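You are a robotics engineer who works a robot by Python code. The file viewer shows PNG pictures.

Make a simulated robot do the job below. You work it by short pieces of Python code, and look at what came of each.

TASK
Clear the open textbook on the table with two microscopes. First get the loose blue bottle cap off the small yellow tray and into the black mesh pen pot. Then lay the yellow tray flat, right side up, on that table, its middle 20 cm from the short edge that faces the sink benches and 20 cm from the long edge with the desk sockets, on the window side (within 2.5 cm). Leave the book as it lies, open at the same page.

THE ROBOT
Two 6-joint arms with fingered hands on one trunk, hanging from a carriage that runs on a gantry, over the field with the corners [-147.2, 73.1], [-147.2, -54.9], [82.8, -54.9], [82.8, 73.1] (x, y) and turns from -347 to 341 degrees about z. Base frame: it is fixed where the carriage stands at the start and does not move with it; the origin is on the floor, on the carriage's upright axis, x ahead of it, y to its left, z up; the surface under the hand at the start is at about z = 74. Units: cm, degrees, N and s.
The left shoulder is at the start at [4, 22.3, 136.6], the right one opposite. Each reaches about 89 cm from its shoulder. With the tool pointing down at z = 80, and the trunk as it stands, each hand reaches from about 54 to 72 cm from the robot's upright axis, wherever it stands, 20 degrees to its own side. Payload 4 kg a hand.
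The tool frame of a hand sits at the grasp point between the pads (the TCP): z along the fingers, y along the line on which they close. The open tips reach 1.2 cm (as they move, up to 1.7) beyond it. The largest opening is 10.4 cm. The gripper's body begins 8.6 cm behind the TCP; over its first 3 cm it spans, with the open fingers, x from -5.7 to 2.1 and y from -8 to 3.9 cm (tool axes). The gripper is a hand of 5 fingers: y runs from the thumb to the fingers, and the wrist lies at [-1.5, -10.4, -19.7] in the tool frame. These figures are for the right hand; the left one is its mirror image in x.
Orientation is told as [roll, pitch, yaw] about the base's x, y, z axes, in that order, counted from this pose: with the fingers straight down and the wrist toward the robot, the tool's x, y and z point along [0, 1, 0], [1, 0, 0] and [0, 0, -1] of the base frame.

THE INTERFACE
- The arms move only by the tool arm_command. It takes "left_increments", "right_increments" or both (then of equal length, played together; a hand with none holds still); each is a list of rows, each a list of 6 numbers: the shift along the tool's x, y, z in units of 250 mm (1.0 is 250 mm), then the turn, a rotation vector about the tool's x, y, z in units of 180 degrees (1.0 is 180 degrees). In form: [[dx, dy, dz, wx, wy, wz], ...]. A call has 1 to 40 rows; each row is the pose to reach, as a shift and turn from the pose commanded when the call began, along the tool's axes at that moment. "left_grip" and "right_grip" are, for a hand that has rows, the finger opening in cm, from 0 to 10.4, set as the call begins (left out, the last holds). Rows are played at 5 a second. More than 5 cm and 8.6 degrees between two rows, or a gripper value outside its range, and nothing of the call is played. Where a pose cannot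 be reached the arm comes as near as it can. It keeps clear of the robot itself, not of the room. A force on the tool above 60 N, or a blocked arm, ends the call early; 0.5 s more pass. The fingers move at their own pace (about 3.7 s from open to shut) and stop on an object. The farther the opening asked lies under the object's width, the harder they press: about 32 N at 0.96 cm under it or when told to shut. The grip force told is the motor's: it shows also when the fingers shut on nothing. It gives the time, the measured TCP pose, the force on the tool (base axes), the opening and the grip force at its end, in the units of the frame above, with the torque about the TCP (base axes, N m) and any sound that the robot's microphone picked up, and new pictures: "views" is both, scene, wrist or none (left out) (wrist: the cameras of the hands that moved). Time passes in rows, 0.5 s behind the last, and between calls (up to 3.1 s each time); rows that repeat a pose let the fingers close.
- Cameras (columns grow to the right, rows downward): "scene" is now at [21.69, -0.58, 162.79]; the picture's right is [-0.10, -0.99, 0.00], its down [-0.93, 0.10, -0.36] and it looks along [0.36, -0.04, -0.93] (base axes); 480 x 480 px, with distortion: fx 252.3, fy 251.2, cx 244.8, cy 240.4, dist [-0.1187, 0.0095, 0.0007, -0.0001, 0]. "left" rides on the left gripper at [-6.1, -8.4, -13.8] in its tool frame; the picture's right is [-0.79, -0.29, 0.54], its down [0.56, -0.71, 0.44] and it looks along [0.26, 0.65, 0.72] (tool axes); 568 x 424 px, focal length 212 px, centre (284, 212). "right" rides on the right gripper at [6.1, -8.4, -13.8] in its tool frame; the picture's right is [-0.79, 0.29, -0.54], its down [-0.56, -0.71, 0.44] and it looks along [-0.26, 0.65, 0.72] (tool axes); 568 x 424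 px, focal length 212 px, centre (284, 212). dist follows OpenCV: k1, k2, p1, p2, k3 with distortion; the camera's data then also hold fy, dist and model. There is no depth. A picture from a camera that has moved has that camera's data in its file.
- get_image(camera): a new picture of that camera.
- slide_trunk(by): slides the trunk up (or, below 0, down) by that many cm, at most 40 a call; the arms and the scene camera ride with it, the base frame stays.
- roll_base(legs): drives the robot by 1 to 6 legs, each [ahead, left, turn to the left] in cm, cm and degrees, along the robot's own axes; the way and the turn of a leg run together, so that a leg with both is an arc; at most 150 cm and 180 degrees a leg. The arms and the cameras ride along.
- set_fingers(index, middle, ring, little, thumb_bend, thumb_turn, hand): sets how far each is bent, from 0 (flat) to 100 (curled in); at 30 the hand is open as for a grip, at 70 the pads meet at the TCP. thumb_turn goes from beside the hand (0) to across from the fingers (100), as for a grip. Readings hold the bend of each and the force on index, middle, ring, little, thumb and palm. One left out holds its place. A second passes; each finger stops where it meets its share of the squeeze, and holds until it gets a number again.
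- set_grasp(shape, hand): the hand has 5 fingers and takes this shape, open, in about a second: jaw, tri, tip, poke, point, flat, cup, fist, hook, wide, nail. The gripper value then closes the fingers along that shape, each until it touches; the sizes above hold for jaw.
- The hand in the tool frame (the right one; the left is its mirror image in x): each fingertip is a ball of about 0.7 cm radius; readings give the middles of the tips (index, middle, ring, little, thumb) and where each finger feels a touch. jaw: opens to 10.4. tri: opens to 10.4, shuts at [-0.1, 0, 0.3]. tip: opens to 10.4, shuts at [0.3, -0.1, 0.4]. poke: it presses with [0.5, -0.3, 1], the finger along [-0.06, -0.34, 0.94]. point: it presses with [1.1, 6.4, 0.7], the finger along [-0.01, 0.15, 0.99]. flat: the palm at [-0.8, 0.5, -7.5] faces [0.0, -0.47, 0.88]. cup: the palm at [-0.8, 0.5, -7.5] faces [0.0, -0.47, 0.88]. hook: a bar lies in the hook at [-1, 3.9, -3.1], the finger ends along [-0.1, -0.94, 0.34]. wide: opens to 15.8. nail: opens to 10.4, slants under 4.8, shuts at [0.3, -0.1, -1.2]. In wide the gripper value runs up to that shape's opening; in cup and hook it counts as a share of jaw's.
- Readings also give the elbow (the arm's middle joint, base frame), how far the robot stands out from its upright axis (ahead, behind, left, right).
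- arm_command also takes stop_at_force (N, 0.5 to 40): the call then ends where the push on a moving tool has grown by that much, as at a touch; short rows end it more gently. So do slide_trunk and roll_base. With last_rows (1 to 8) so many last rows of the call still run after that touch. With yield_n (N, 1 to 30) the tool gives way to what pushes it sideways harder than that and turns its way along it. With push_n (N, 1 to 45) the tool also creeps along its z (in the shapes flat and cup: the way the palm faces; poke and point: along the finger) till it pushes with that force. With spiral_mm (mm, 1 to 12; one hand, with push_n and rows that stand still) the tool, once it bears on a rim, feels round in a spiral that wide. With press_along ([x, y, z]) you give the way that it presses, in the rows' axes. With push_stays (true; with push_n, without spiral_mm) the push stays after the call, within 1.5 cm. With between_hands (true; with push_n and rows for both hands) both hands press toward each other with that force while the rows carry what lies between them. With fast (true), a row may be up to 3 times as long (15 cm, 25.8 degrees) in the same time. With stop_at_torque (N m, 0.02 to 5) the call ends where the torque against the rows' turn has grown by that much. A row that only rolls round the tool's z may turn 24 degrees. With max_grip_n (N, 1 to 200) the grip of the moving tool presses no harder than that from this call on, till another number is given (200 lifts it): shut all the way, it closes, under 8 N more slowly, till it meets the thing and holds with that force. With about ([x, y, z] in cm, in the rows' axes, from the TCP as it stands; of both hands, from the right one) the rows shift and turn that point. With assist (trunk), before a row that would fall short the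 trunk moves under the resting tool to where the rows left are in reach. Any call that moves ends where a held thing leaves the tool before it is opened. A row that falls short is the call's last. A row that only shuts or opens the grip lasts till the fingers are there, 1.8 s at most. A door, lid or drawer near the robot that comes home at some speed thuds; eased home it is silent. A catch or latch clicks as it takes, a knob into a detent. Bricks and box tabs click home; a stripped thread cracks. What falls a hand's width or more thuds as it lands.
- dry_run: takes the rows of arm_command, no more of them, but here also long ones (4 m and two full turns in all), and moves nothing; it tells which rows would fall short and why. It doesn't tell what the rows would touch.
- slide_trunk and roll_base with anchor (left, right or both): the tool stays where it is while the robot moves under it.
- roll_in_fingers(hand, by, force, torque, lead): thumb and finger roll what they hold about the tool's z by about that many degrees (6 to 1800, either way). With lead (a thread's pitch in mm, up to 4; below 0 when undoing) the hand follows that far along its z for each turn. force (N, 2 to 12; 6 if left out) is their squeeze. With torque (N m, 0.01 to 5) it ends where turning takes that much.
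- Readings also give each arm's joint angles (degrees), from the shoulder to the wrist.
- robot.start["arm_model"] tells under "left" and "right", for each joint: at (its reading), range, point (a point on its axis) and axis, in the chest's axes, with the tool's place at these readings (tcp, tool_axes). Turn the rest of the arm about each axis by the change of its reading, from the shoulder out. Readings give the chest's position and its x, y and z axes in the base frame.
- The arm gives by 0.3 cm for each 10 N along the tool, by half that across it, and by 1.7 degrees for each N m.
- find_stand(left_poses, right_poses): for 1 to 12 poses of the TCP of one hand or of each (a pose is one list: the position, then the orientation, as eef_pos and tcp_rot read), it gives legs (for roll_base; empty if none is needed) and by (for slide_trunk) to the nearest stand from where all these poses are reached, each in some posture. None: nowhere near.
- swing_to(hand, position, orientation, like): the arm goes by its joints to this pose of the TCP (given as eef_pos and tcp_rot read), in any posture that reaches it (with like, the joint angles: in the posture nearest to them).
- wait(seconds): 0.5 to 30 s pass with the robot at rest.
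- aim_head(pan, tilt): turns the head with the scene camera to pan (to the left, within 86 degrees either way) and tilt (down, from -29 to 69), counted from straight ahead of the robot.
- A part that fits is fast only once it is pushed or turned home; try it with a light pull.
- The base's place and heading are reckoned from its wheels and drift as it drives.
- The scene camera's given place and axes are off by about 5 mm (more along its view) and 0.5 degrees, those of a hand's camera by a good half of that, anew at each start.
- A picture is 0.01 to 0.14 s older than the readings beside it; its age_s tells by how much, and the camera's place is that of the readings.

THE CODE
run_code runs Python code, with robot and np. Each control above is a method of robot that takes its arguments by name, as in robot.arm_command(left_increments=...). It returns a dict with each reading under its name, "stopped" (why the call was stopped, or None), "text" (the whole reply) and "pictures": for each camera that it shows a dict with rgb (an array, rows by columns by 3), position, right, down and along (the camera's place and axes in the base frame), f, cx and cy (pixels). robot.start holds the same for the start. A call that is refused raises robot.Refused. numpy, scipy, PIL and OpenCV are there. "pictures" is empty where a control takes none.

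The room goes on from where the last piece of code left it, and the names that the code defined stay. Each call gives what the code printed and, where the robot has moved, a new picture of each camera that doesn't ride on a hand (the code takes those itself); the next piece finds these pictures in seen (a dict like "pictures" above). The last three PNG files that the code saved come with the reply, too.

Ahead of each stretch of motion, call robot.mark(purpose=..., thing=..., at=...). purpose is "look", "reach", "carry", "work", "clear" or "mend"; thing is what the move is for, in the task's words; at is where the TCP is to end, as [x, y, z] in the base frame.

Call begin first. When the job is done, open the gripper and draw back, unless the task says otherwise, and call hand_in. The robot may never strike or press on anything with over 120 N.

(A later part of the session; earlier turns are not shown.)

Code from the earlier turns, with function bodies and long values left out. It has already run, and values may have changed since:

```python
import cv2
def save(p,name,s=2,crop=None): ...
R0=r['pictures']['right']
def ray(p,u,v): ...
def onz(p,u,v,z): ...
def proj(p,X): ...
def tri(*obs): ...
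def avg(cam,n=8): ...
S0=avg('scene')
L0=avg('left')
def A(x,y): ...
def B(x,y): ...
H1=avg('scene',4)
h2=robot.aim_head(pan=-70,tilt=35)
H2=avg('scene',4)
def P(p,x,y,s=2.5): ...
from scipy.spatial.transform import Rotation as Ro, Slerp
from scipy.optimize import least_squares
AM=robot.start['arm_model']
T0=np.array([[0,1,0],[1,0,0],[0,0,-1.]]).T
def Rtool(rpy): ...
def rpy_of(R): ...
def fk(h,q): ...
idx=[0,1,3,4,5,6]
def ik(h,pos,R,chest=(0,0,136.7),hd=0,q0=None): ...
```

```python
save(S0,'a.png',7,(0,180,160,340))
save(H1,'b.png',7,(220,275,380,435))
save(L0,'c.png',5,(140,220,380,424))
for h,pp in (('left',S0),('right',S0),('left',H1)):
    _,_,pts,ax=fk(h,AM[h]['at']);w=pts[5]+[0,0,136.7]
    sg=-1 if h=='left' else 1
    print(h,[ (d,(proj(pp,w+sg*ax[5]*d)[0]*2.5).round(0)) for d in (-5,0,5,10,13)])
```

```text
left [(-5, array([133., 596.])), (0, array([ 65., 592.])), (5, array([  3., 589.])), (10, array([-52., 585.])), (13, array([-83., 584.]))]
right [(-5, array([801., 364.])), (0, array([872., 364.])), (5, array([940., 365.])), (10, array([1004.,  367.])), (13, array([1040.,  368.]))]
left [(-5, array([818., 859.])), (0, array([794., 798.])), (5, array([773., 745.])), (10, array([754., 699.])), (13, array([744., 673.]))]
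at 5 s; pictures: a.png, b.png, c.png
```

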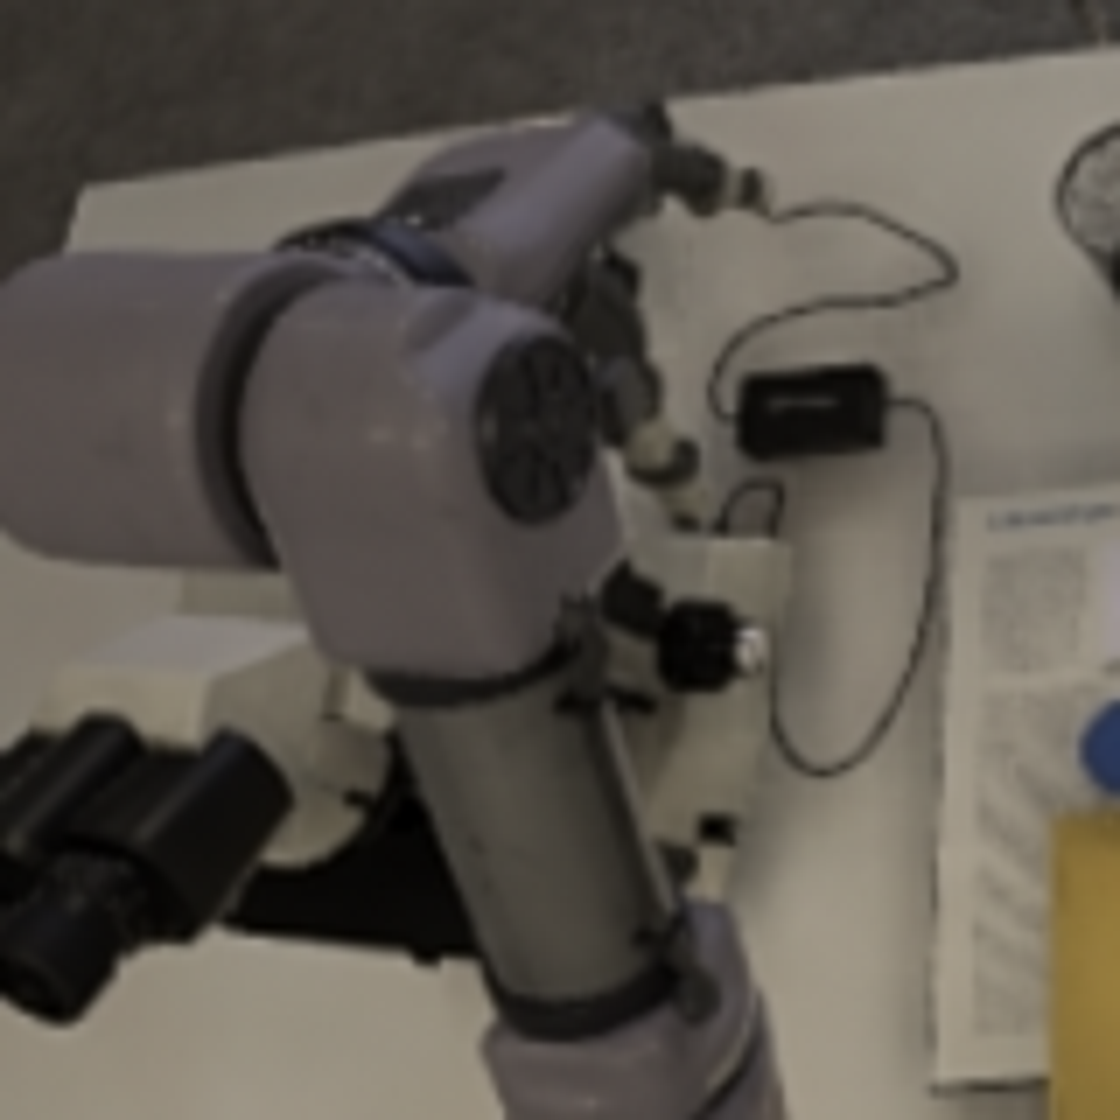

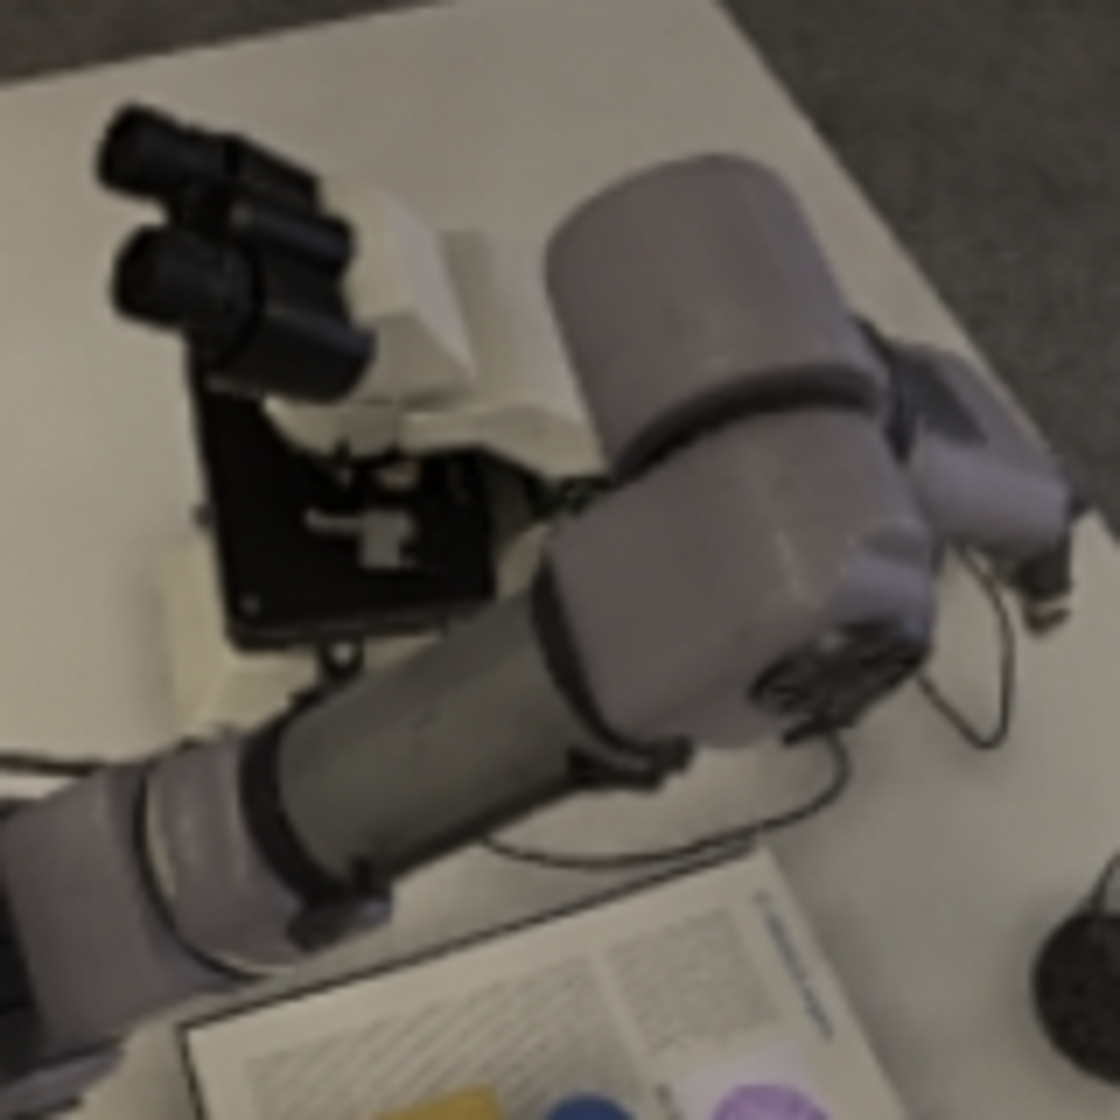

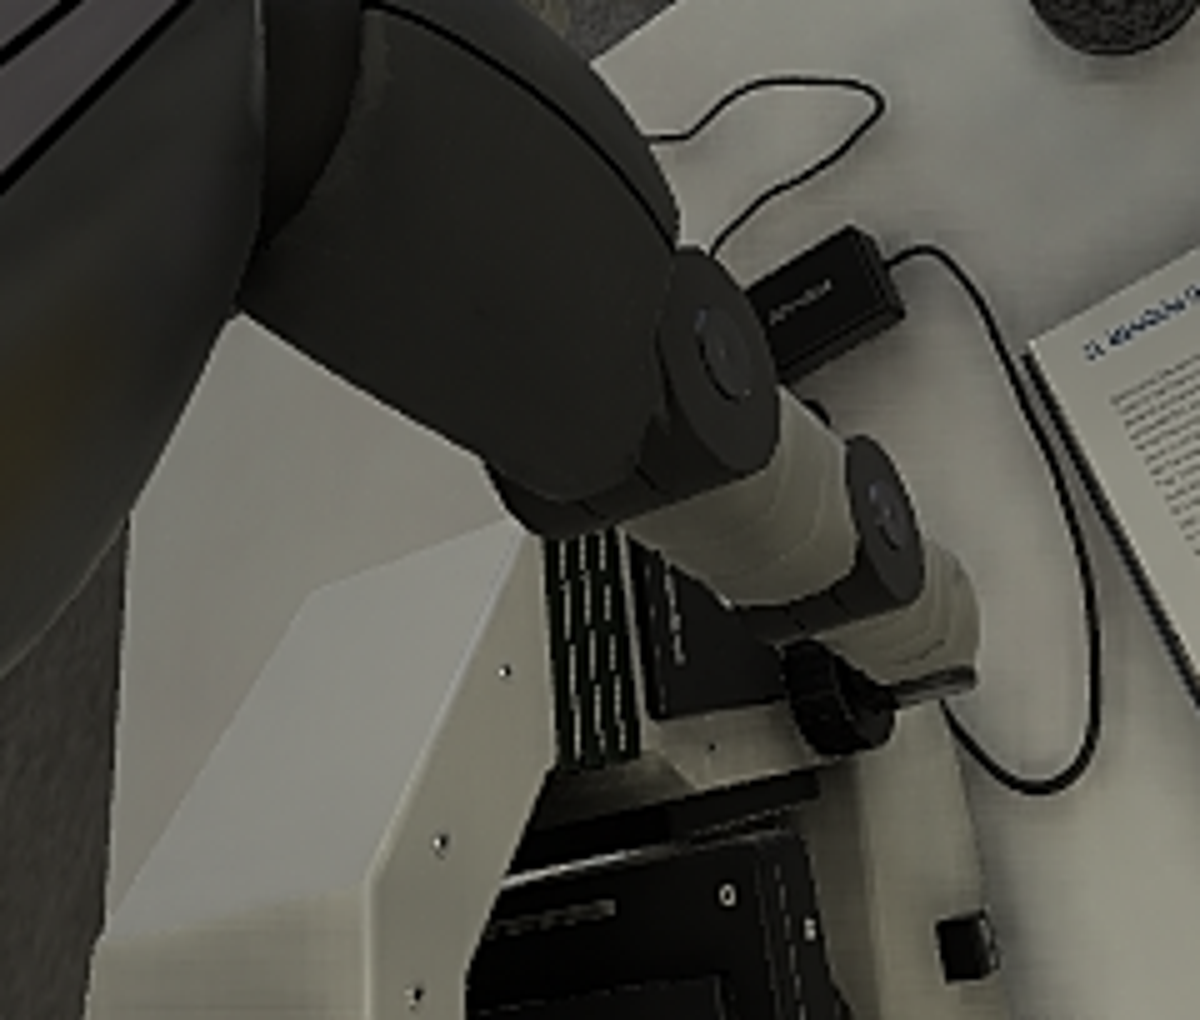

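```python
def C(p,x,y,s,ox,oy): return (p,ox+x/s-.5,oy+y/s-.5)
a=lambda x,y:C(S0,x,y,7,0,180); b=lambda x,y:C(H1,x,y,7,220,275); c=lambda x,y:C(L0,x,y,5,140,220)
print(tri(a(310,625),b(472,370)));print(tri(a(215,675),b(412,305)));print(tri(a(290,800),b(345,395)))
print('stage',tri(b(492,605),c(790,835)),'switch',tri(a(715,828),c(965,945)),'knob',tri(a(700,645),c(835,700)))
print('psu',tri(a(885,445),c(870,315)))
for (x,y) in [(666,395),(743,400),(704,360),(704,430)]: print(onz(*P(L0,x,y,2),84.5))
cur={h:(np.array(robot.start[h+'_eef_pos']),Rtool(robot.start[h+'_tcp_rot'])) for h in('left','right')}
last=h2
from scipy.interpolate import PchipInterpolator
def plan(h,way,step=3.5,dstep=6.5,ease=True):
    p0,R0_=cur[h]
    ps=[p0]+[np.array(w[0],float) for w in way]
    Rs=[R0_]
    for w in way: Rs.append(Rs[-1] if w[1] is None else (np.array(w[1]) if np.shape(w[1])==(3,3) else Rtool(w[1])))
    s=[0]
    for i in range(1,len(ps)):
        s.append(s[-1]+max(np.linalg.norm(ps[i]-ps[i-1])/step,np.degrees(Ro.from_matrix(Rs[i]@Rs[i-1].T).magnitude())/dstep,1e-3))
    n=int(np.ceil(s[-1]))+(2 if ease else 0)
    w=np.ones(n)
    if ease and n>=4: w[0]=w[-1]=.33; w[1]=w[-2]=.67
    t=np.clip(np.cumsum(w)/w.sum()*s[-1],0,s[-1])
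    pp=PchipInterpolator(s,np.array(ps))(t); RR=Slerp(s,Ro.from_matrix(np.array(Rs)))(t).as_matrix()
    rows=[list(map(float,np.r_[R0_.T@(p-p0)/25,Ro.from_matrix(R0_.T@R).as_rotvec()/np.pi])) for p,R in zip(pp,RR)]
    return rows,pp,RR
def rep(o,h='left'):
    print('stopped',o['stopped'],'t',o['time'])
    for k in('eef_pos','tcp_rot','force','width','finger_force','finger forces','fingertips','joint angles','elbow'): print(' ',k,o.get(h+'_'+k))
    print('  base',o['robot x, y, heading'],o['chest position'],[ (k,v) for k,v in o.items() if 'sound' in k or 'touch' in k])
def go(h,way,grip=None,step=3.5,dstep=6.5,ease=True,hold=0,**kw):
    global last
    rows,pp,RR=plan(h,way,step,dstep,ease); rows+= [rows[-1]]*hold
    args={h+'_increments':rows}
    if grip is not None: args[h+'_grip']=grip
    o=robot.arm_command(**args,**kw); last=o
    mp=np.array(o[h+'_eef_pos'])
    cur[h]=(pp[-1],RR[-1]) if (o['stopped'] is None and np.linalg.norm(mp-pp[-1])<.3) else (mp,Rtool(o[h+'_tcp_rot']))
    rep(o,h); return o
def sync(o):
    global last
    last=o
    for h in cur: cur[h]=(np.array(o[h+'_eef_pos']),Rtool(o[h+'_tcp_rot']))
def check(h,way,**k):
    rows,pp,RR=plan(h,way,**k);q=last[h+'_joint angles']
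    for p,R in zip(pp,RR):
        q,e,pts,ax=ik(h,p,R,last['chest position'],last['robot x, y, heading'][2],q)
        print(p.round(1),q.round(0),round(e,2),'elb',pts[3].round(0),'wr',pts[5].round(0),'ax',ax[5])
    print(robot.dry_run(**{h+'_increments':rows})['text'])
check('left',[((40.4,24.5,88),(0,0,-70))])
```

```text
(array([ 40.35,  46.08, 108.69]), [0.07401598597065095, 0.07401598597064066])
(array([ 38.72,  48.97, 109.6 ]), [0.24069305589654685, 0.24069305589654935])
(array([ 34.7 ,  46.08, 108.74]), [0.5418697905474377, 0.5418697905474416])
stage (array([42.82, 44.7 , 91.4 ]), [0.21412307912515924, 0.2141230791251618]) switch (array([38.62, 47.96, 76.65]), [0.29630321590305525, 0.2963032159030582]) knob (array([45.88, 45.61, 84.24]), [0.10946109224587493, 0.10946109224585518])
psu (array([64.62, 46.86, 63.14]), [0.31996249440170826, 0.3199624944016927])
[70.97 27.53 84.5 ]
[65.1  21.65 84.5 ]
[72.02 22.11 84.5 ]
[64.61 26.32 84.5 ]
[ 49.4  31.8 108.1] [  16.   15.    0.  124.   16. -103.    7.] 0.0 elb [ 16.  31. 106.] wr [ 39.  34. 128.] ax [-0.14 -0.99 -0.08]
[ 48.8  31.4 106.8] [  14.   17.    0.  125.   19. -100.    5.] 0.0 elb [ 15.  32. 105.] wr [ 39.  34. 127.] ax [-0.18 -0.98 -0.05]
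[ 48.   30.7 104.9] [ 11.  18.   0. 125.  24. -97.   1.] 0.0 elb [ 13.  33. 105.] wr [ 38.  34. 125.] ax [-0.24 -0.97 -0.01]
[ 47.1  30.  103.1] [  8.  20.   0. 125.  29. -94.  -3.] 0.0 elb [ 11.  34. 105.] wr [ 38.  35. 123.] ax [-0.28 -0.96  0.03]
[ 46.3  29.3 101.2] [  5.  21.   0. 125.  33. -91.  -9.] 0.0 elb [ 10.  35. 105.] wr [ 38.  35. 121.] ax [-0.32 -0.94  0.09]
[45.5 28.6 99.3] [  3.  21.   0. 124.  37. -89. -15.] 0.0 elb [  9.  35. 105.] wr [ 37.  35. 119.] ax [-0.34 -0.93  0.15]
[44.6 27.9 97.4] [  2.  21.   0. 122.  40. -87. -21.] 0.0 elb [  8.  35. 105.] wr [ 37.  36. 117.] ax [-0.35 -0.91  0.22]
[43.8 27.2 95.5] [  0.  21.   0. 120.  43. -87. -28.] 0.0 elb [  7.  35. 105.] wr [ 37.  36. 115.] ax [-0.35 -0.89  0.29]
[42.9 26.6 93.6] [ -0.  20.   0. 118.  46. -87. -36.] 0.0 elb [  7.  34. 104.] wr [ 38.  36. 113.] ax [-0.34 -0.87  0.35]
[42.1 25.9 91.8] [ -1.  19.   0. 116.  48. -87. -43.] 0.0 elb [  6.  34. 104.] wr [ 38.  35. 111.] ax [-0.32 -0.85  0.41]
[41.2 25.2 89.9] [ -1.  18.   0. 113.  49. -89. -51.] 0.0 elb [  6.  33. 104.] wr [ 38.  35. 110.] ax [-0.29 -0.84  0.47]
[40.7 24.7 88.6] [ -1.  17.   0. 111.  50. -90. -56.] 0.0 elb [  6.  32. 104.] wr [ 38.  35. 108.] ax [-0.27 -0.82  0.5 ]
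[40.4 24.5 88. ] [ -1.  16.   0. 110.  50. -91. -58.] 0.0 elb [  7.  32. 104.] wr [ 38.  35. 108.] ax [-0.26 -0.82  0.51]
every row is in reach
left fingertips at the last pose, as now bent (base frame): [[41.4, 18.6, 87.7], [43.4, 19.3, 87.6], [45.4, 20.0, 88.0], [47.5, 21.2, 89.8], [38.4, 30.0, 87.8]]
at 5 s; pictures: scene
```

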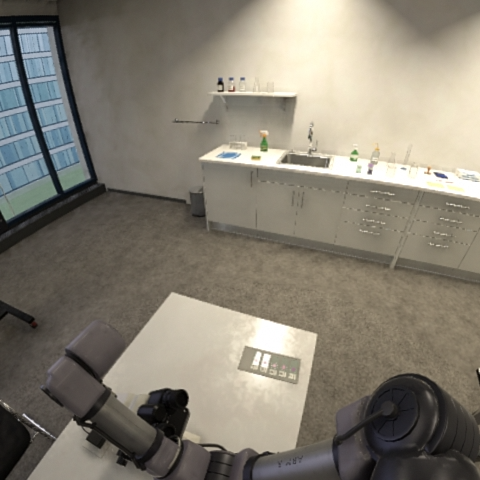

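```python
robot.mark(purpose="reach",thing="blue bottle cap",at=[40.4,25.4,78.5])
robot.aim_head(pan=15,tilt=68)
o=robot.set_grasp(shape='tri',hand='left')
o=go('left',[((45,27,99.5),(0,0,-28)),((40.4,24.3,87),(0,0,-70))],grip=8.0)
L1=avg('left');S1=avg('scene')
save(L1,'a.png',2.5);save(S1,'b.png',2.5)
```

```text
stopped None t 10.6
  eef_pos [40.31, 24.22, 87.01]
  tcp_rot [0.1, -0.2, -70.2]
  force [0.4, -0.1, -0.1]
  width 8.04
  finger_force 0.2
  finger forces [0.0, 0.0, 0.0, 0.1, 0.0, 0.1]
  fingertips [[-1.05, 4.67, 0.45], [0.97, 4.7, 0.49], [2.62, -0.74, -5.57], [4.19, -0.9, -6.17], [0.1, -4.75, 0.23]]
  joint angles [-1.0, 15.5, 0.0, 109.3, 49.4, -89.8, -59.7]
  elbow [6.31, 31.47, 103.45]
  base [-0.02, 0.5, 0.1] [-0.08, 0.01, 136.71] []
at 11 s; pictures: scene, a.png, b.png
```

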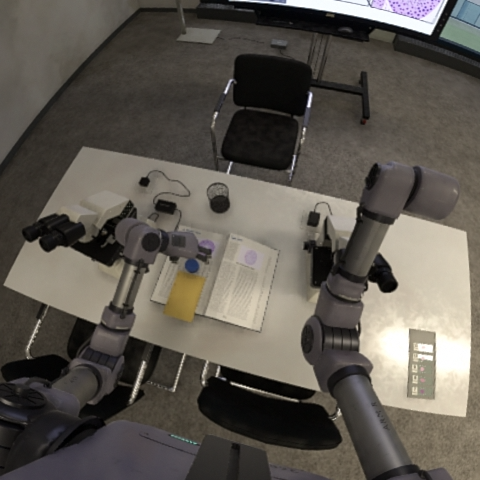

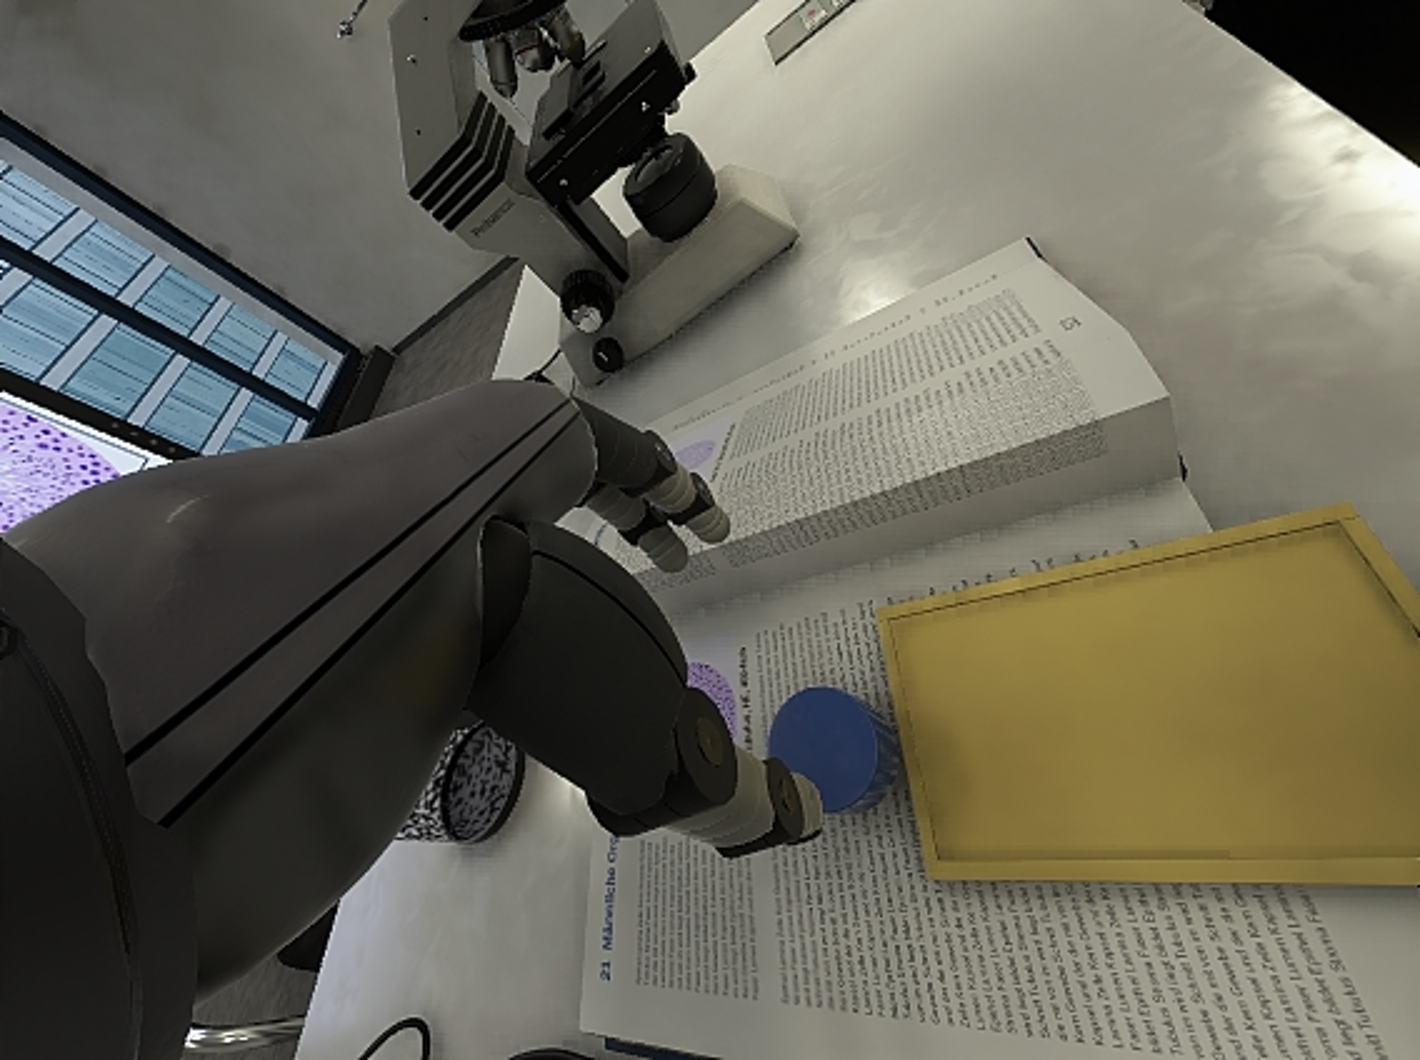

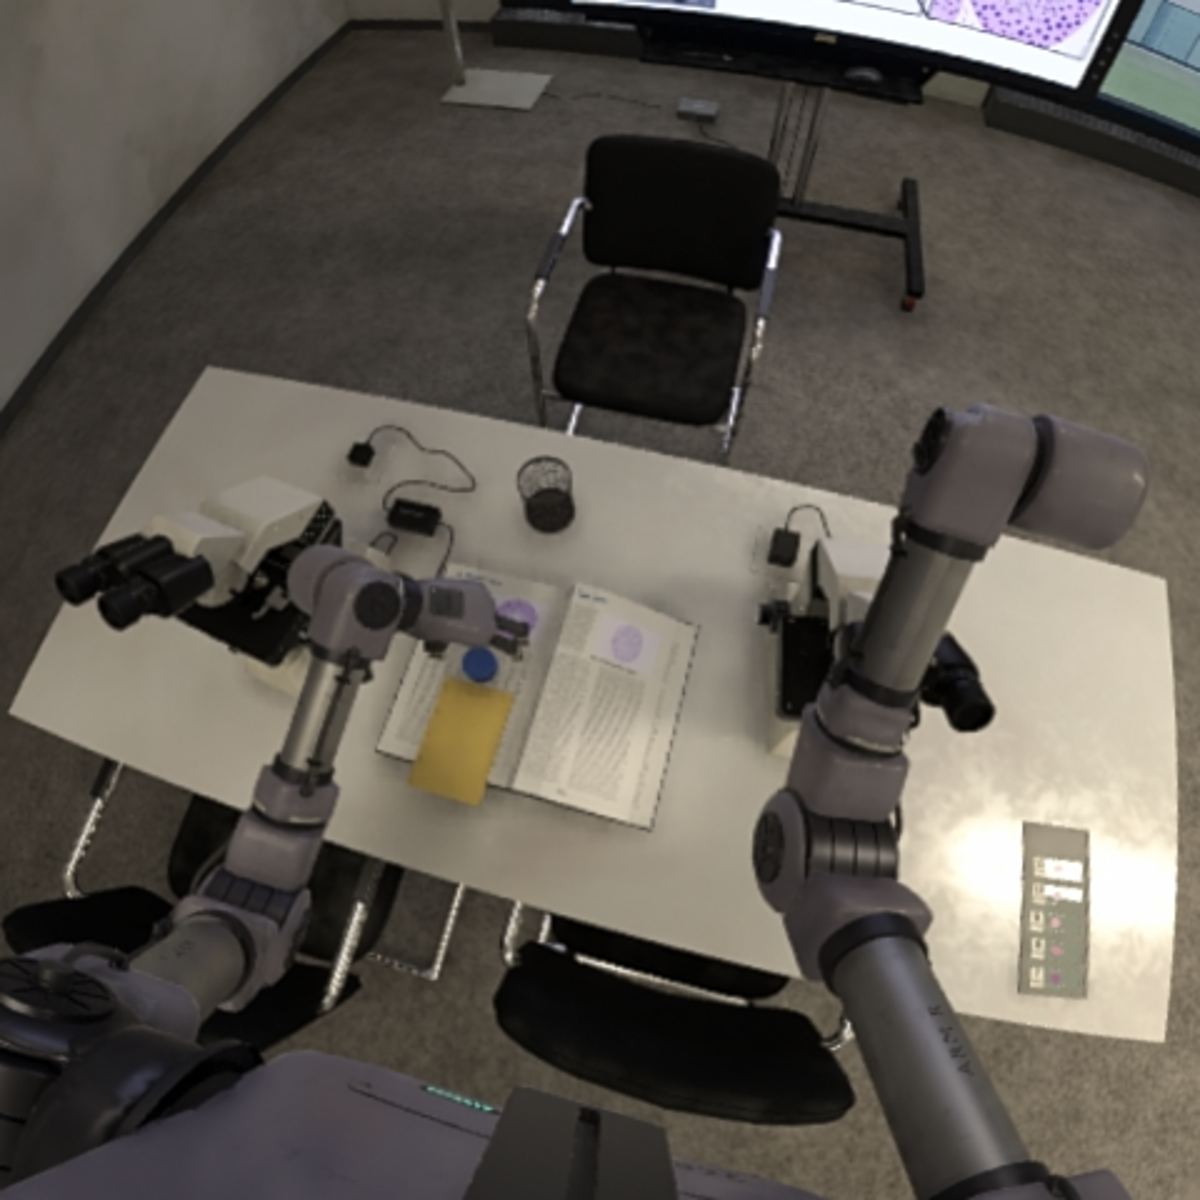

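```python
save(L1,'a.png',9,(295,230,425,365))
save(L1,'b.png',8,(440,170,568,300))
save(L0,'c.png',9,(420,315,530,400))
print(L1['position'])
```

```text
[ 31.64  30.18 100.77]
at 11 s; pictures: a.png, b.png, c.png
```

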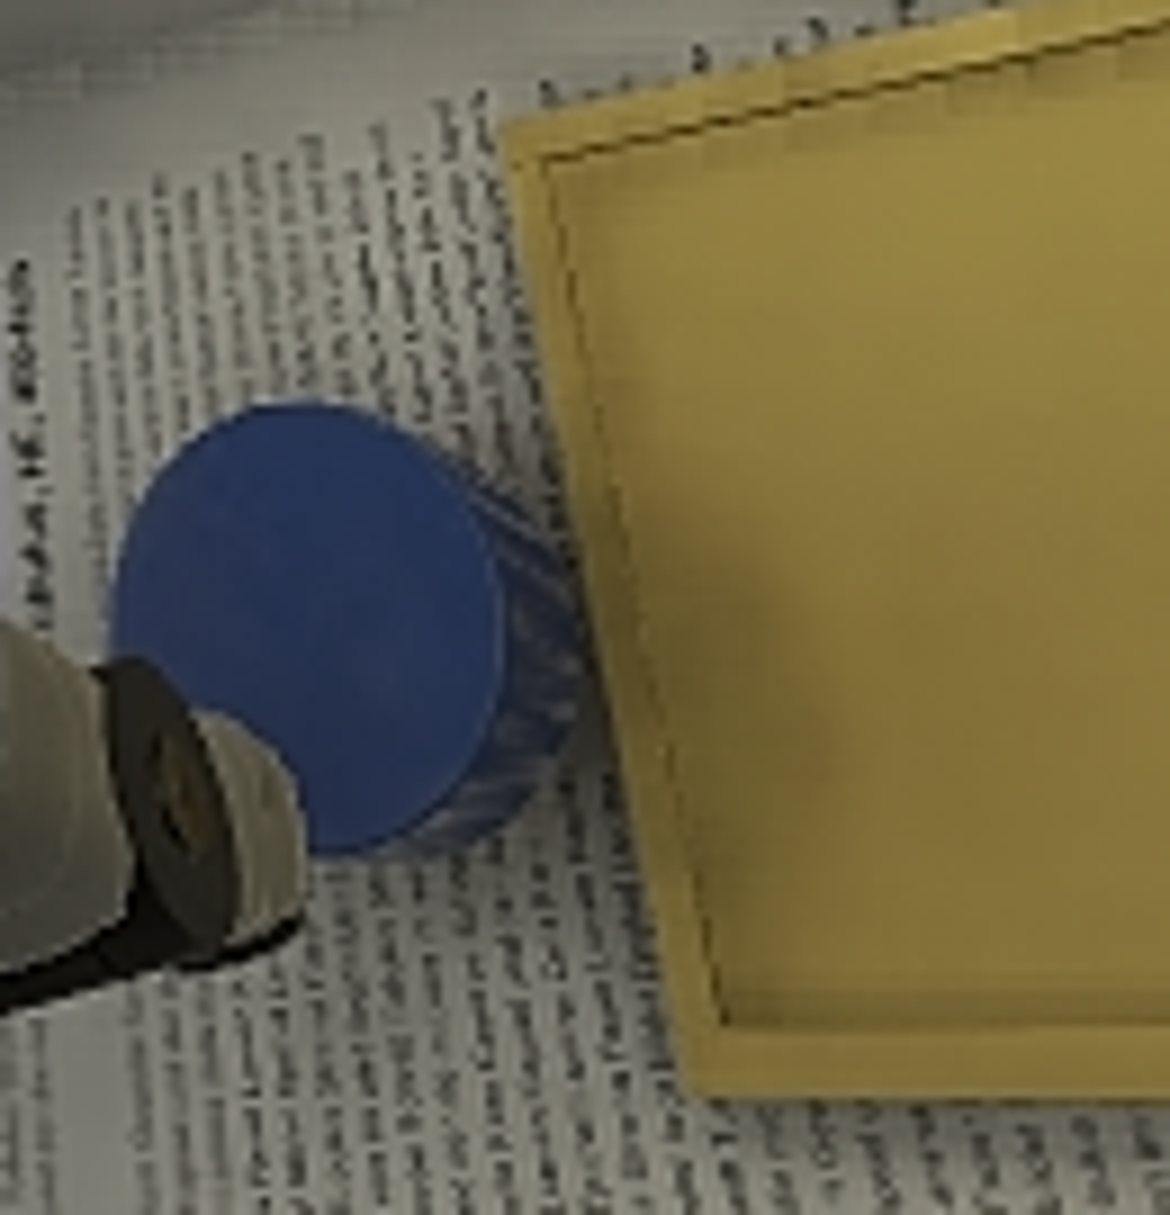

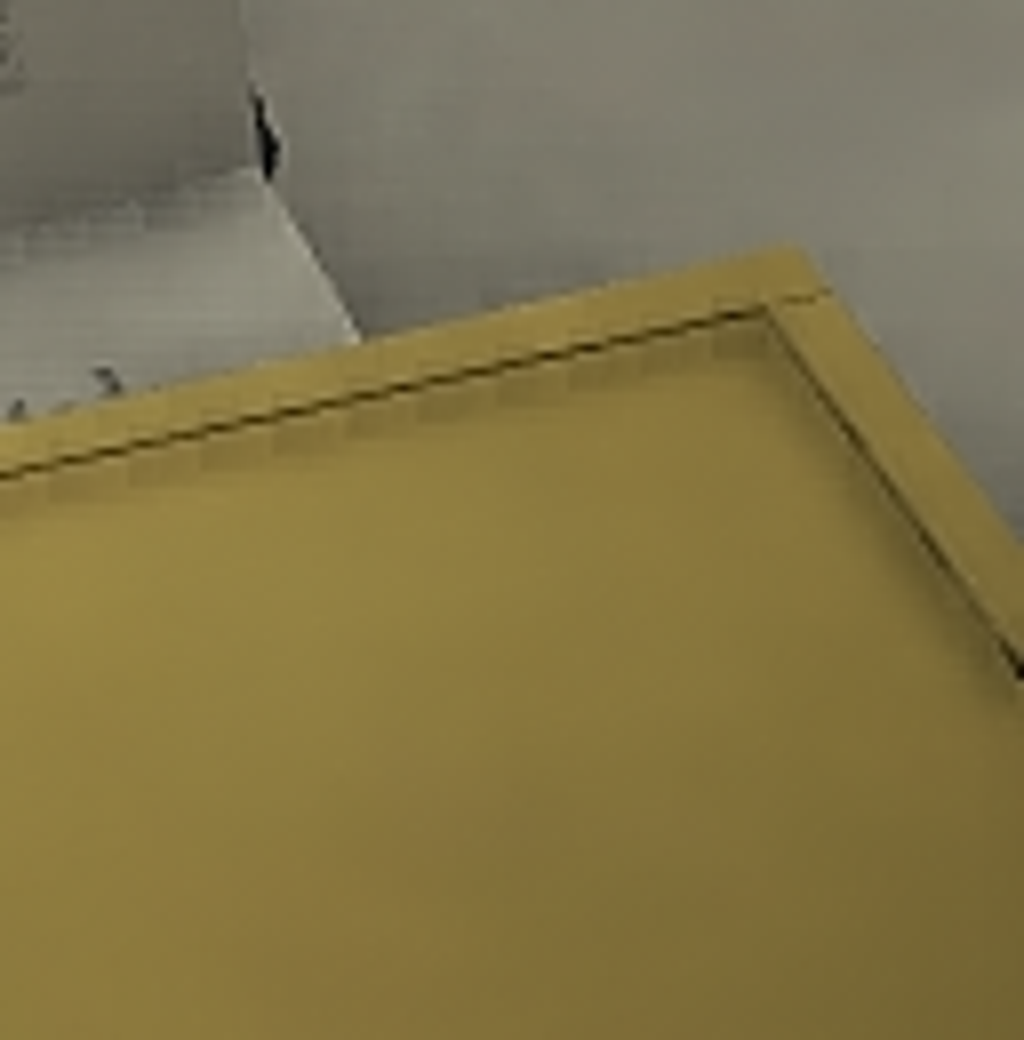

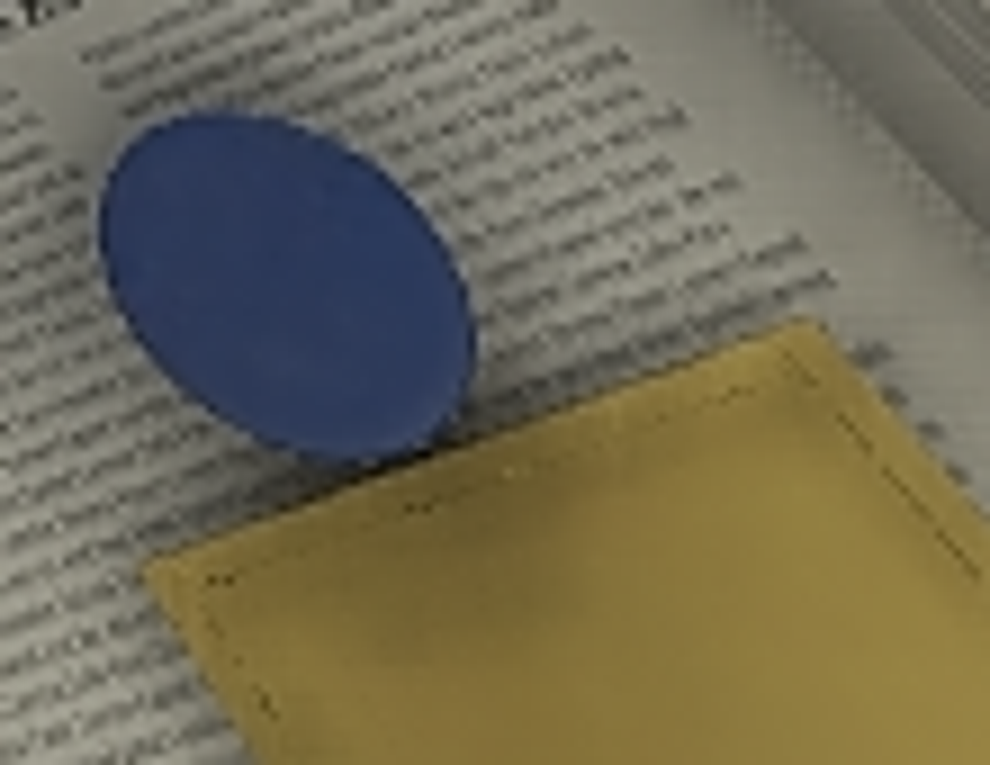

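```python
a=lambda x,y:C(L1,x,y,9,295,230); b=lambda x,y:C(L1,x,y,8,440,170); c=lambda x,y:C(L0,x,y,9,420,315)
print('cap top',tri(a(307,625),c(286,284)),tri(a(307,625),A(371,270)))
print('tray FR',tri(a(497,123),c(815,316)),tri(a(497,123),A(551,338)))
print('tray FL',tri(a(690,1098),c(139,565)),tri(a(690,1098),A(251,368)))
print('tray NR',tri(b(800,243),A(565,818)))
print('page FL',tri(P(L1,581,1030),C(L0,1030,343,5,140,220)))
print('21',tri(P(L1,607,970),C(L0,1093,350,5,140,220)))
# rectified views
def rect(p,z,x0,x1,y0,y1,s=30):
    xs=np.arange(x1,x0,-1/s);ys=np.arange(y1,y0,-1/s)
    X,Y=np.meshgrid(xs,ys,indexing='ij')
    uv=proj(p,np.c_[X.ravel(),Y.ravel(),np.full(X.size,z)]).reshape(len(xs),len(ys),2).astype(np.float32)
    return cv2.remap(np.asarray(p['rgb'],np.float32),uv[...,0],uv[...,1],cv2.INTER_CUBIC).clip(0,255)
save(np.hstack([rect(L0,76.5,20,58,12,38,24),rect(L1,76.5,20,58,12,38,24)]),'a.png',1)
```

```text
cap top (array([40.68, 25.78, 77.62]), [0.40288294200301816, 0.4028829420030202]) (array([40.63, 26.17, 77.87]), [0.10053457286083105, 0.10053457286083203])
tray FR (array([37.98, 19.34, 75.42]), [0.21195661874103267, 0.21195661874103858]) (array([37.77, 20.15, 76.92]), [0.04538725190948309, 0.04538725190947086])
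tray FL (array([37.9 , 30.51, 75.11]), [0.43144728526911486, 0.4314472852691113]) (array([37.78, 30.91, 76.15]), [0.04556089909832482, 0.045560899098335945])
tray NR (array([21.88, 20.15, 77.29]), [0.19089632218154648, 0.19089632218155192])
page FL (array([55.58, 36.73, 75.27]), [0.46339737630607564, 0.4633973763060773])
21 (array([54.16, 34.41, 75.32]), [0.4200945636629177, 0.4200945636629229])
at 11 s; pictures: a.png
```

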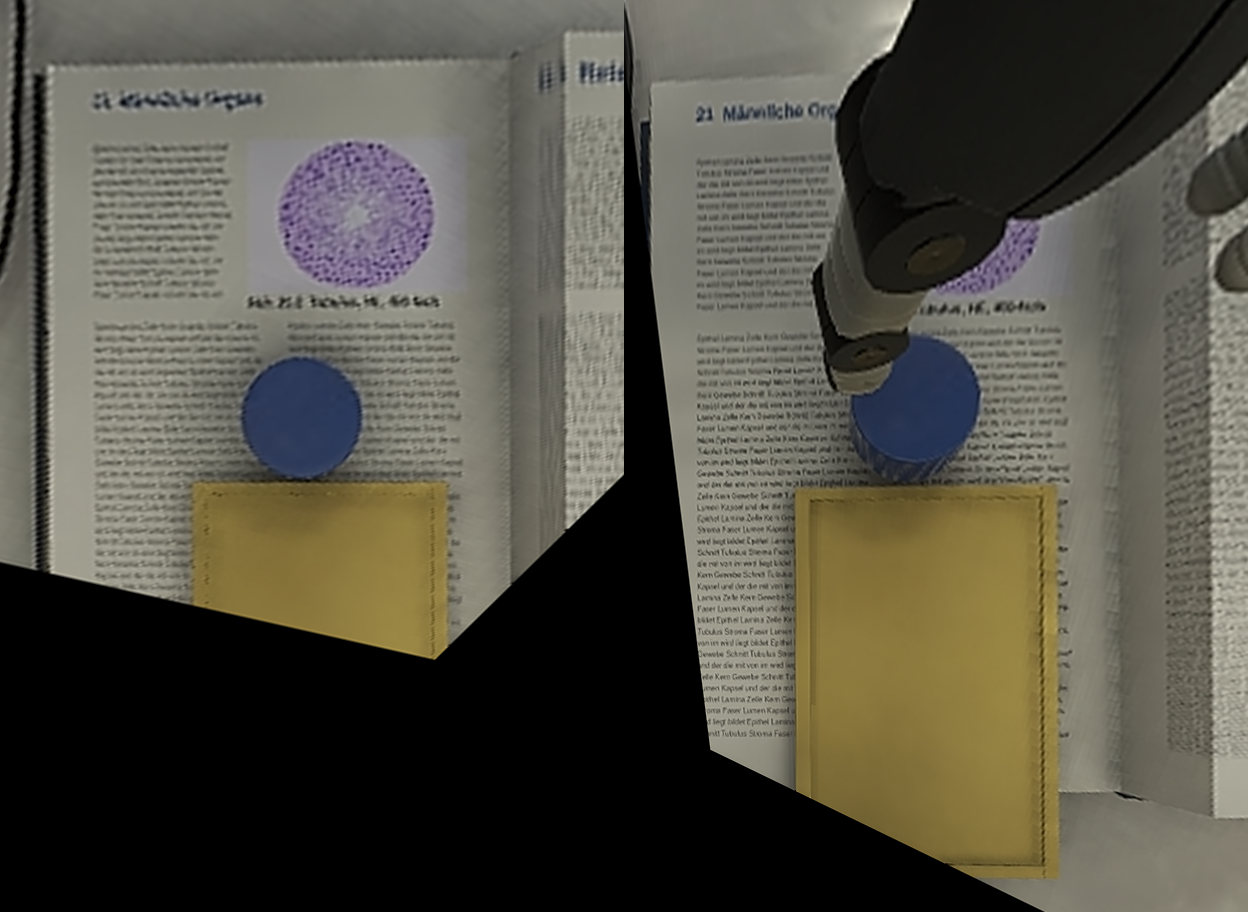

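```python
for q,n in ((S0,'s'),(S1,'s'),(H1,'s'),(H2,'s'),(L0,'l'),(L1,'l'),(R0,'r')): q['cam']=n
OBS={
'cap':[a(307,625),c(286,284),A(371,270),C(H1,741,407,10,230,400),P(S1,480,664.5)],
'tFR':[a(497,123),c(815,316),A(551,338),C(H1,724,648,10,230,400),P(S1,514,694)],
'tFL':[a(690,1098),c(139,565),A(251,368),C(H1,598,298,10,230,400),P(S1,448,677)],
'tNR':[b(800,243),A(565,818),P(S1,479,804)],
'tNL':[A(252,840),C(H1,118,447,10,230,400),P(S1,409,785)],
'pFL':[P(L1,581,1030),C(L0,1030,343,5,140,220),C(S0,953,503,7,0,180)],
'21':[P(L1,607,970),C(L0,1093,350,5,140,220)],
'bFR':[P(S0,603,607),P(L0,1092,363,2),P(R0,162,572,2),P(S1,700,625)],
'bNR':[P(S0,625,813),P(S1,652,828),P(L1,1029,236)],
'purple':[P(S0,424,661),P(L0,853,577,2),C(H1,1008,403,10,230,400)],
'pottop':[P(S0,405,517),P(L0,704.5,395,2),P(S1,545,481),P(H1,971,1019)],
'potbot':[P(S0,422,545),P(L0,727,431,2),P(S1,549,510),P(H1,950,1043)],
'TFR':[P(S0,1008,418),P(S1,1165,578),P(H2,430,730),P(R0,760,622,2),P(L1,526,264)],
'TNR':[P(S0,1153,829),P(S1,1165,1042),P(H2,794,835)],
'TFL':[P(S0,29,517),P(S1,208,366),P(H1,794,671)],
'TNL':[P(S1,9,713),P(H1,467,734)],
'slFL':[P(S0,955,678),P(S1,1024,821),P(H2,594,922),P(L1,776,66)],
'slFR':[P(S0,1017,665),P(S1,1089,829),P(H2,612,864),P(L1,764,36)],
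}
def corr(p,d):
    M=np.array([p['right'],p['down'],p['along']]).T
    M2=M@Ro.from_rotvec(np.radians(d[3:])).as_matrix()
    q=dict(p);q['position']=np.array(p['position'])+M@d[:3];q['right'],q['down'],q['along']=M2.T;return q
def BA(OBS,extra=None):
    names=list(OBS);X0=np.array([tri(*OBS[n])[0] for n in names]);ci={'s':0,'l':1,'r':2}
    sig=np.array([.5,.5,.8,.5,.5,.5,.3,.3,.4,.35,.35,.35,.3,.3,.4,.35,.35,.35])
    def f(x):
        D=x[:18].reshape(3,6);X=x[18:].reshape(-1,3);r=[x[:18]/sig];cache={}
        for n,Xi in zip(names,X):
            for p,u,v in OBS[n]:
                if id(p) not in cache: cache[id(p)]=corr(p,D[ci[p['cam']]])
                r.append((proj(cache[id(p)],Xi)[0]-[u,v])/.5)
        d=dict(zip(names,X));zt=[d[k][2] for k in names if k[0]=='T']
        r.append((np.array(zt)-np.mean(zt))/.05);r.append([(np.mean(zt)-74)/1.0])
        if extra: r.append(extra(d))
        return np.concatenate(r)
    s=least_squares(f,np.r_[np.zeros(18),X0.ravel()],loss='soft_l1')
    D=s.x[:18].reshape(3,6);X=dict(zip(names,s.x[18:].reshape(-1,3)))
    print(D,'rms',np.sqrt(np.mean(s.fun**2)))
    for n in names: print(n,X[n],[round(float(np.linalg.norm(proj(corr(p,D[ci[p['cam']]]),X[n])[0]-[u,v])),1) for p,u,v in OBS[n]])
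    return dict(zip('slr',D)),X
D,X=BA(OBS)
```

```text
[[ 0.09  0.11  0.69  0.27 -0.3   0.13]
 [-0.34  0.12  0.65 -0.1  -0.08  0.37]
 [-0.05  0.03  0.18  0.19 -0.28 -0.17]] rms 4.885355361356988
cap [40.91 26.19 78.7 ] [0.8, 0.2, 0.4, 0.7, 0.4]
tFR [38.28 20.29 77.23] [0.3, 0.4, 0.1, 0.7, 0.8]
tFL [38.29 30.72 76.57] [0.0, 0.2, 0.7, 0.2, 0.4]
tNR [22.63 20.34 77.4 ] [0.1, 0.4, 1.1]
tNL [22.72 30.61 76.84] [0.3, 0.2, 0.5]
pFL [55.65 36.78 75.86] [0.1, 0.2, 0.6]
21 [54.25 34.5  75.92] [0.1, 0.3]
bFR [55.76 -2.11 74.55] [0.4, 0.1, 0.1, 0.4]
bNR [25.76 -2.15 74.57] [0.4, 1.1, 0.4]
purple [49.04 23.93 77.06] [0.2, 0.1, 0.2]
pottop [68.54 24.9  83.95] [0.6, 0.1, 0.3, 0.7]
potbot [68.61 24.98 75.24] [0.1, 0.3, 0.3, 0.5]
TFR [ 86.71 -80.8   71.65] [0.3, 0.1, 0.3, 0.2, 30.0]
TNR [ 12.39 -80.79  71.66] [0.4, 0.8, 0.2]
TFL [ 86.26 103.79  71.66] [0.3, 0.1, 0.3]
TNL [ 12.26 103.54  71.66] [0.0, 0.0]
slFL [ 38.99 -52.93  74.26] [0.5, 0.1, 0.3, 0.0]
slFR [ 39.73 -62.99  74.77] [0.2, 0.4, 0.2, 0.1]
at 11 s; pictures: none, as the robot has not moved
```

```python
OBS['TFR']=OBS['TFR'][:4]
D,X=BA(OBS)
K=lambda p:corr(p,D[p['cam']])
# cap radius and height
top=X['cap']
for uv in [a(505,640),a(305,400),a(110,625),a(330,855)]: print(np.linalg.norm(onz(K(L1),uv[1],uv[2],top[2])-top))
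for z in (76,76.3,76.6): print(z,[np.linalg.norm((onz(K(L1),*uv[1:],z)-top)[:2]).round(2) for uv in (a(580,660),a(545,780),a(470,845))])
for (x,y) in [(666,395),(743,400),(704,360),(704,430)]: print(np.linalg.norm(onz(*P(K(L0),x,y,2),X['pottop'][2])-X['pottop']))
```

```text
[[ 0.09  0.01  0.79  0.16 -0.31  0.15]
 [-0.26  0.05  0.73 -0.31 -0.11  0.4 ]
 [-0.01  0.03  0.03 -0.04 -0.03  0.01]] rms 0.5599034851474752
cap [40.88 26.17 78.65] [0.7, 0.2, 0.4, 0.6, 0.4]
tFR [38.25 20.27 77.17] [0.3, 0.4, 0.1, 0.7, 0.8]
tFL [38.24 30.7  76.54] [0.0, 0.1, 0.7, 0.1, 0.5]
tNR [22.65 20.32 77.37] [0.1, 0.4, 1.0]
tNL [22.69 30.54 76.99] [0.3, 0.2, 0.5]
pFL [55.57 36.79 75.86] [0.1, 0.1, 0.5]
21 [54.17 34.5  75.91] [0.1, 0.3]
bFR [55.79 -2.15 74.3 ] [0.4, 0.0, 0.0, 0.4]
bNR [25.78 -2.16 74.42] [0.2, 1.0, 0.4]
purple [49.01 23.92 76.99] [0.2, 0.2, 0.2]
pottop [68.6  24.92 83.69] [0.6, 0.1, 0.3, 0.6]
potbot [68.67 25.01 74.94] [0.1, 0.4, 0.3, 0.7]
TFR [ 85.05 -78.98  73.64] [0.1, 0.3, 0.3, 0.0]
TNR [ 12.54 -79.09  73.64] [0.7, 0.6, 0.2]
TFL [ 84.72 101.4   73.64] [0.2, 0.2, 0.1]
TNL [ 12.43 101.31  73.64] [0.1, 0.2]
slFL [ 39.06 -53.11  73.85] [0.4, 0.3, 0.1, 0.2]
slFR [ 39.81 -63.24  74.32] [0.3, 0.2, 0.1, 0.1]
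2.1756459659967793
2.454787462392915
2.5619502949722923
2.3265005278546265
76 [np.float64(2.2), np.float64(2.16), np.float64(2.2)]
76.3 [np.float64(2.28), np.float64(2.24), np.float64(2.25)]
76.6 [np.float64(2.37), np.float64(2.32), np.float64(2.29)]
4.387023424051449
4.004418176605305
4.47916413490957
4.061525473464903
at 11 s; pictures: none, as the robot has not moved
```

```python
def Rx(d): return Ro.from_euler('x',d,degrees=True).as_matrix()
def Ry(d): return Ro.from_euler('y',d,degrees=True).as_matrix()
def Rz(d): return Ro.from_euler('z',d,degrees=True).as_matrix()
Rcap=Rx(-3)@Rtool((0,0,-70))
o=go('left',[((40.8,25.9,80.8),Rcap)],grip=7.2,step=2)
L2=avg('left');L2['cam']='l'
save(L2,'a.png',2.5);save(L2,'b.png',6,(260,170,420,340))
print(proj(K(L2),[X[k] for k in('cap','tFR','tFL','tNR','tNL')])*2.5)
```

```text
stopped None t 12.1
  eef_pos [40.85, 25.84, 80.84]
  tcp_rot [-1.0, -2.7, -70.2]
  force [-0.5, 0.3, -0.8]
  width 7.08
  finger_force 0.0
  finger forces [0.0, 0.0, 0.0, 0.0, 0.0, 0.0]
  fingertips [[-0.98, 4.28, 0.37], [0.99, 4.29, 0.4], [2.62, -0.74, -5.57], [4.23, -0.98, -6.2], [-0.01, -4.43, 0.25]]
  joint angles [0.3, 16.6, 0.0, 95.6, 53.9, -81.8, -69.1]
  elbow [7.17, 31.95, 103.52]
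  base [-0.02, 0.5, 0.1] [-0.08, 0.02, 136.71] []
[[ 763.55  674.95]
 [ 836.1   525.35]
 [ 885.13  835.78]
 [1428.06  339.85]
 [1916.76  799.87]]
at 12 s; pictures: scene, a.png, b.png
```

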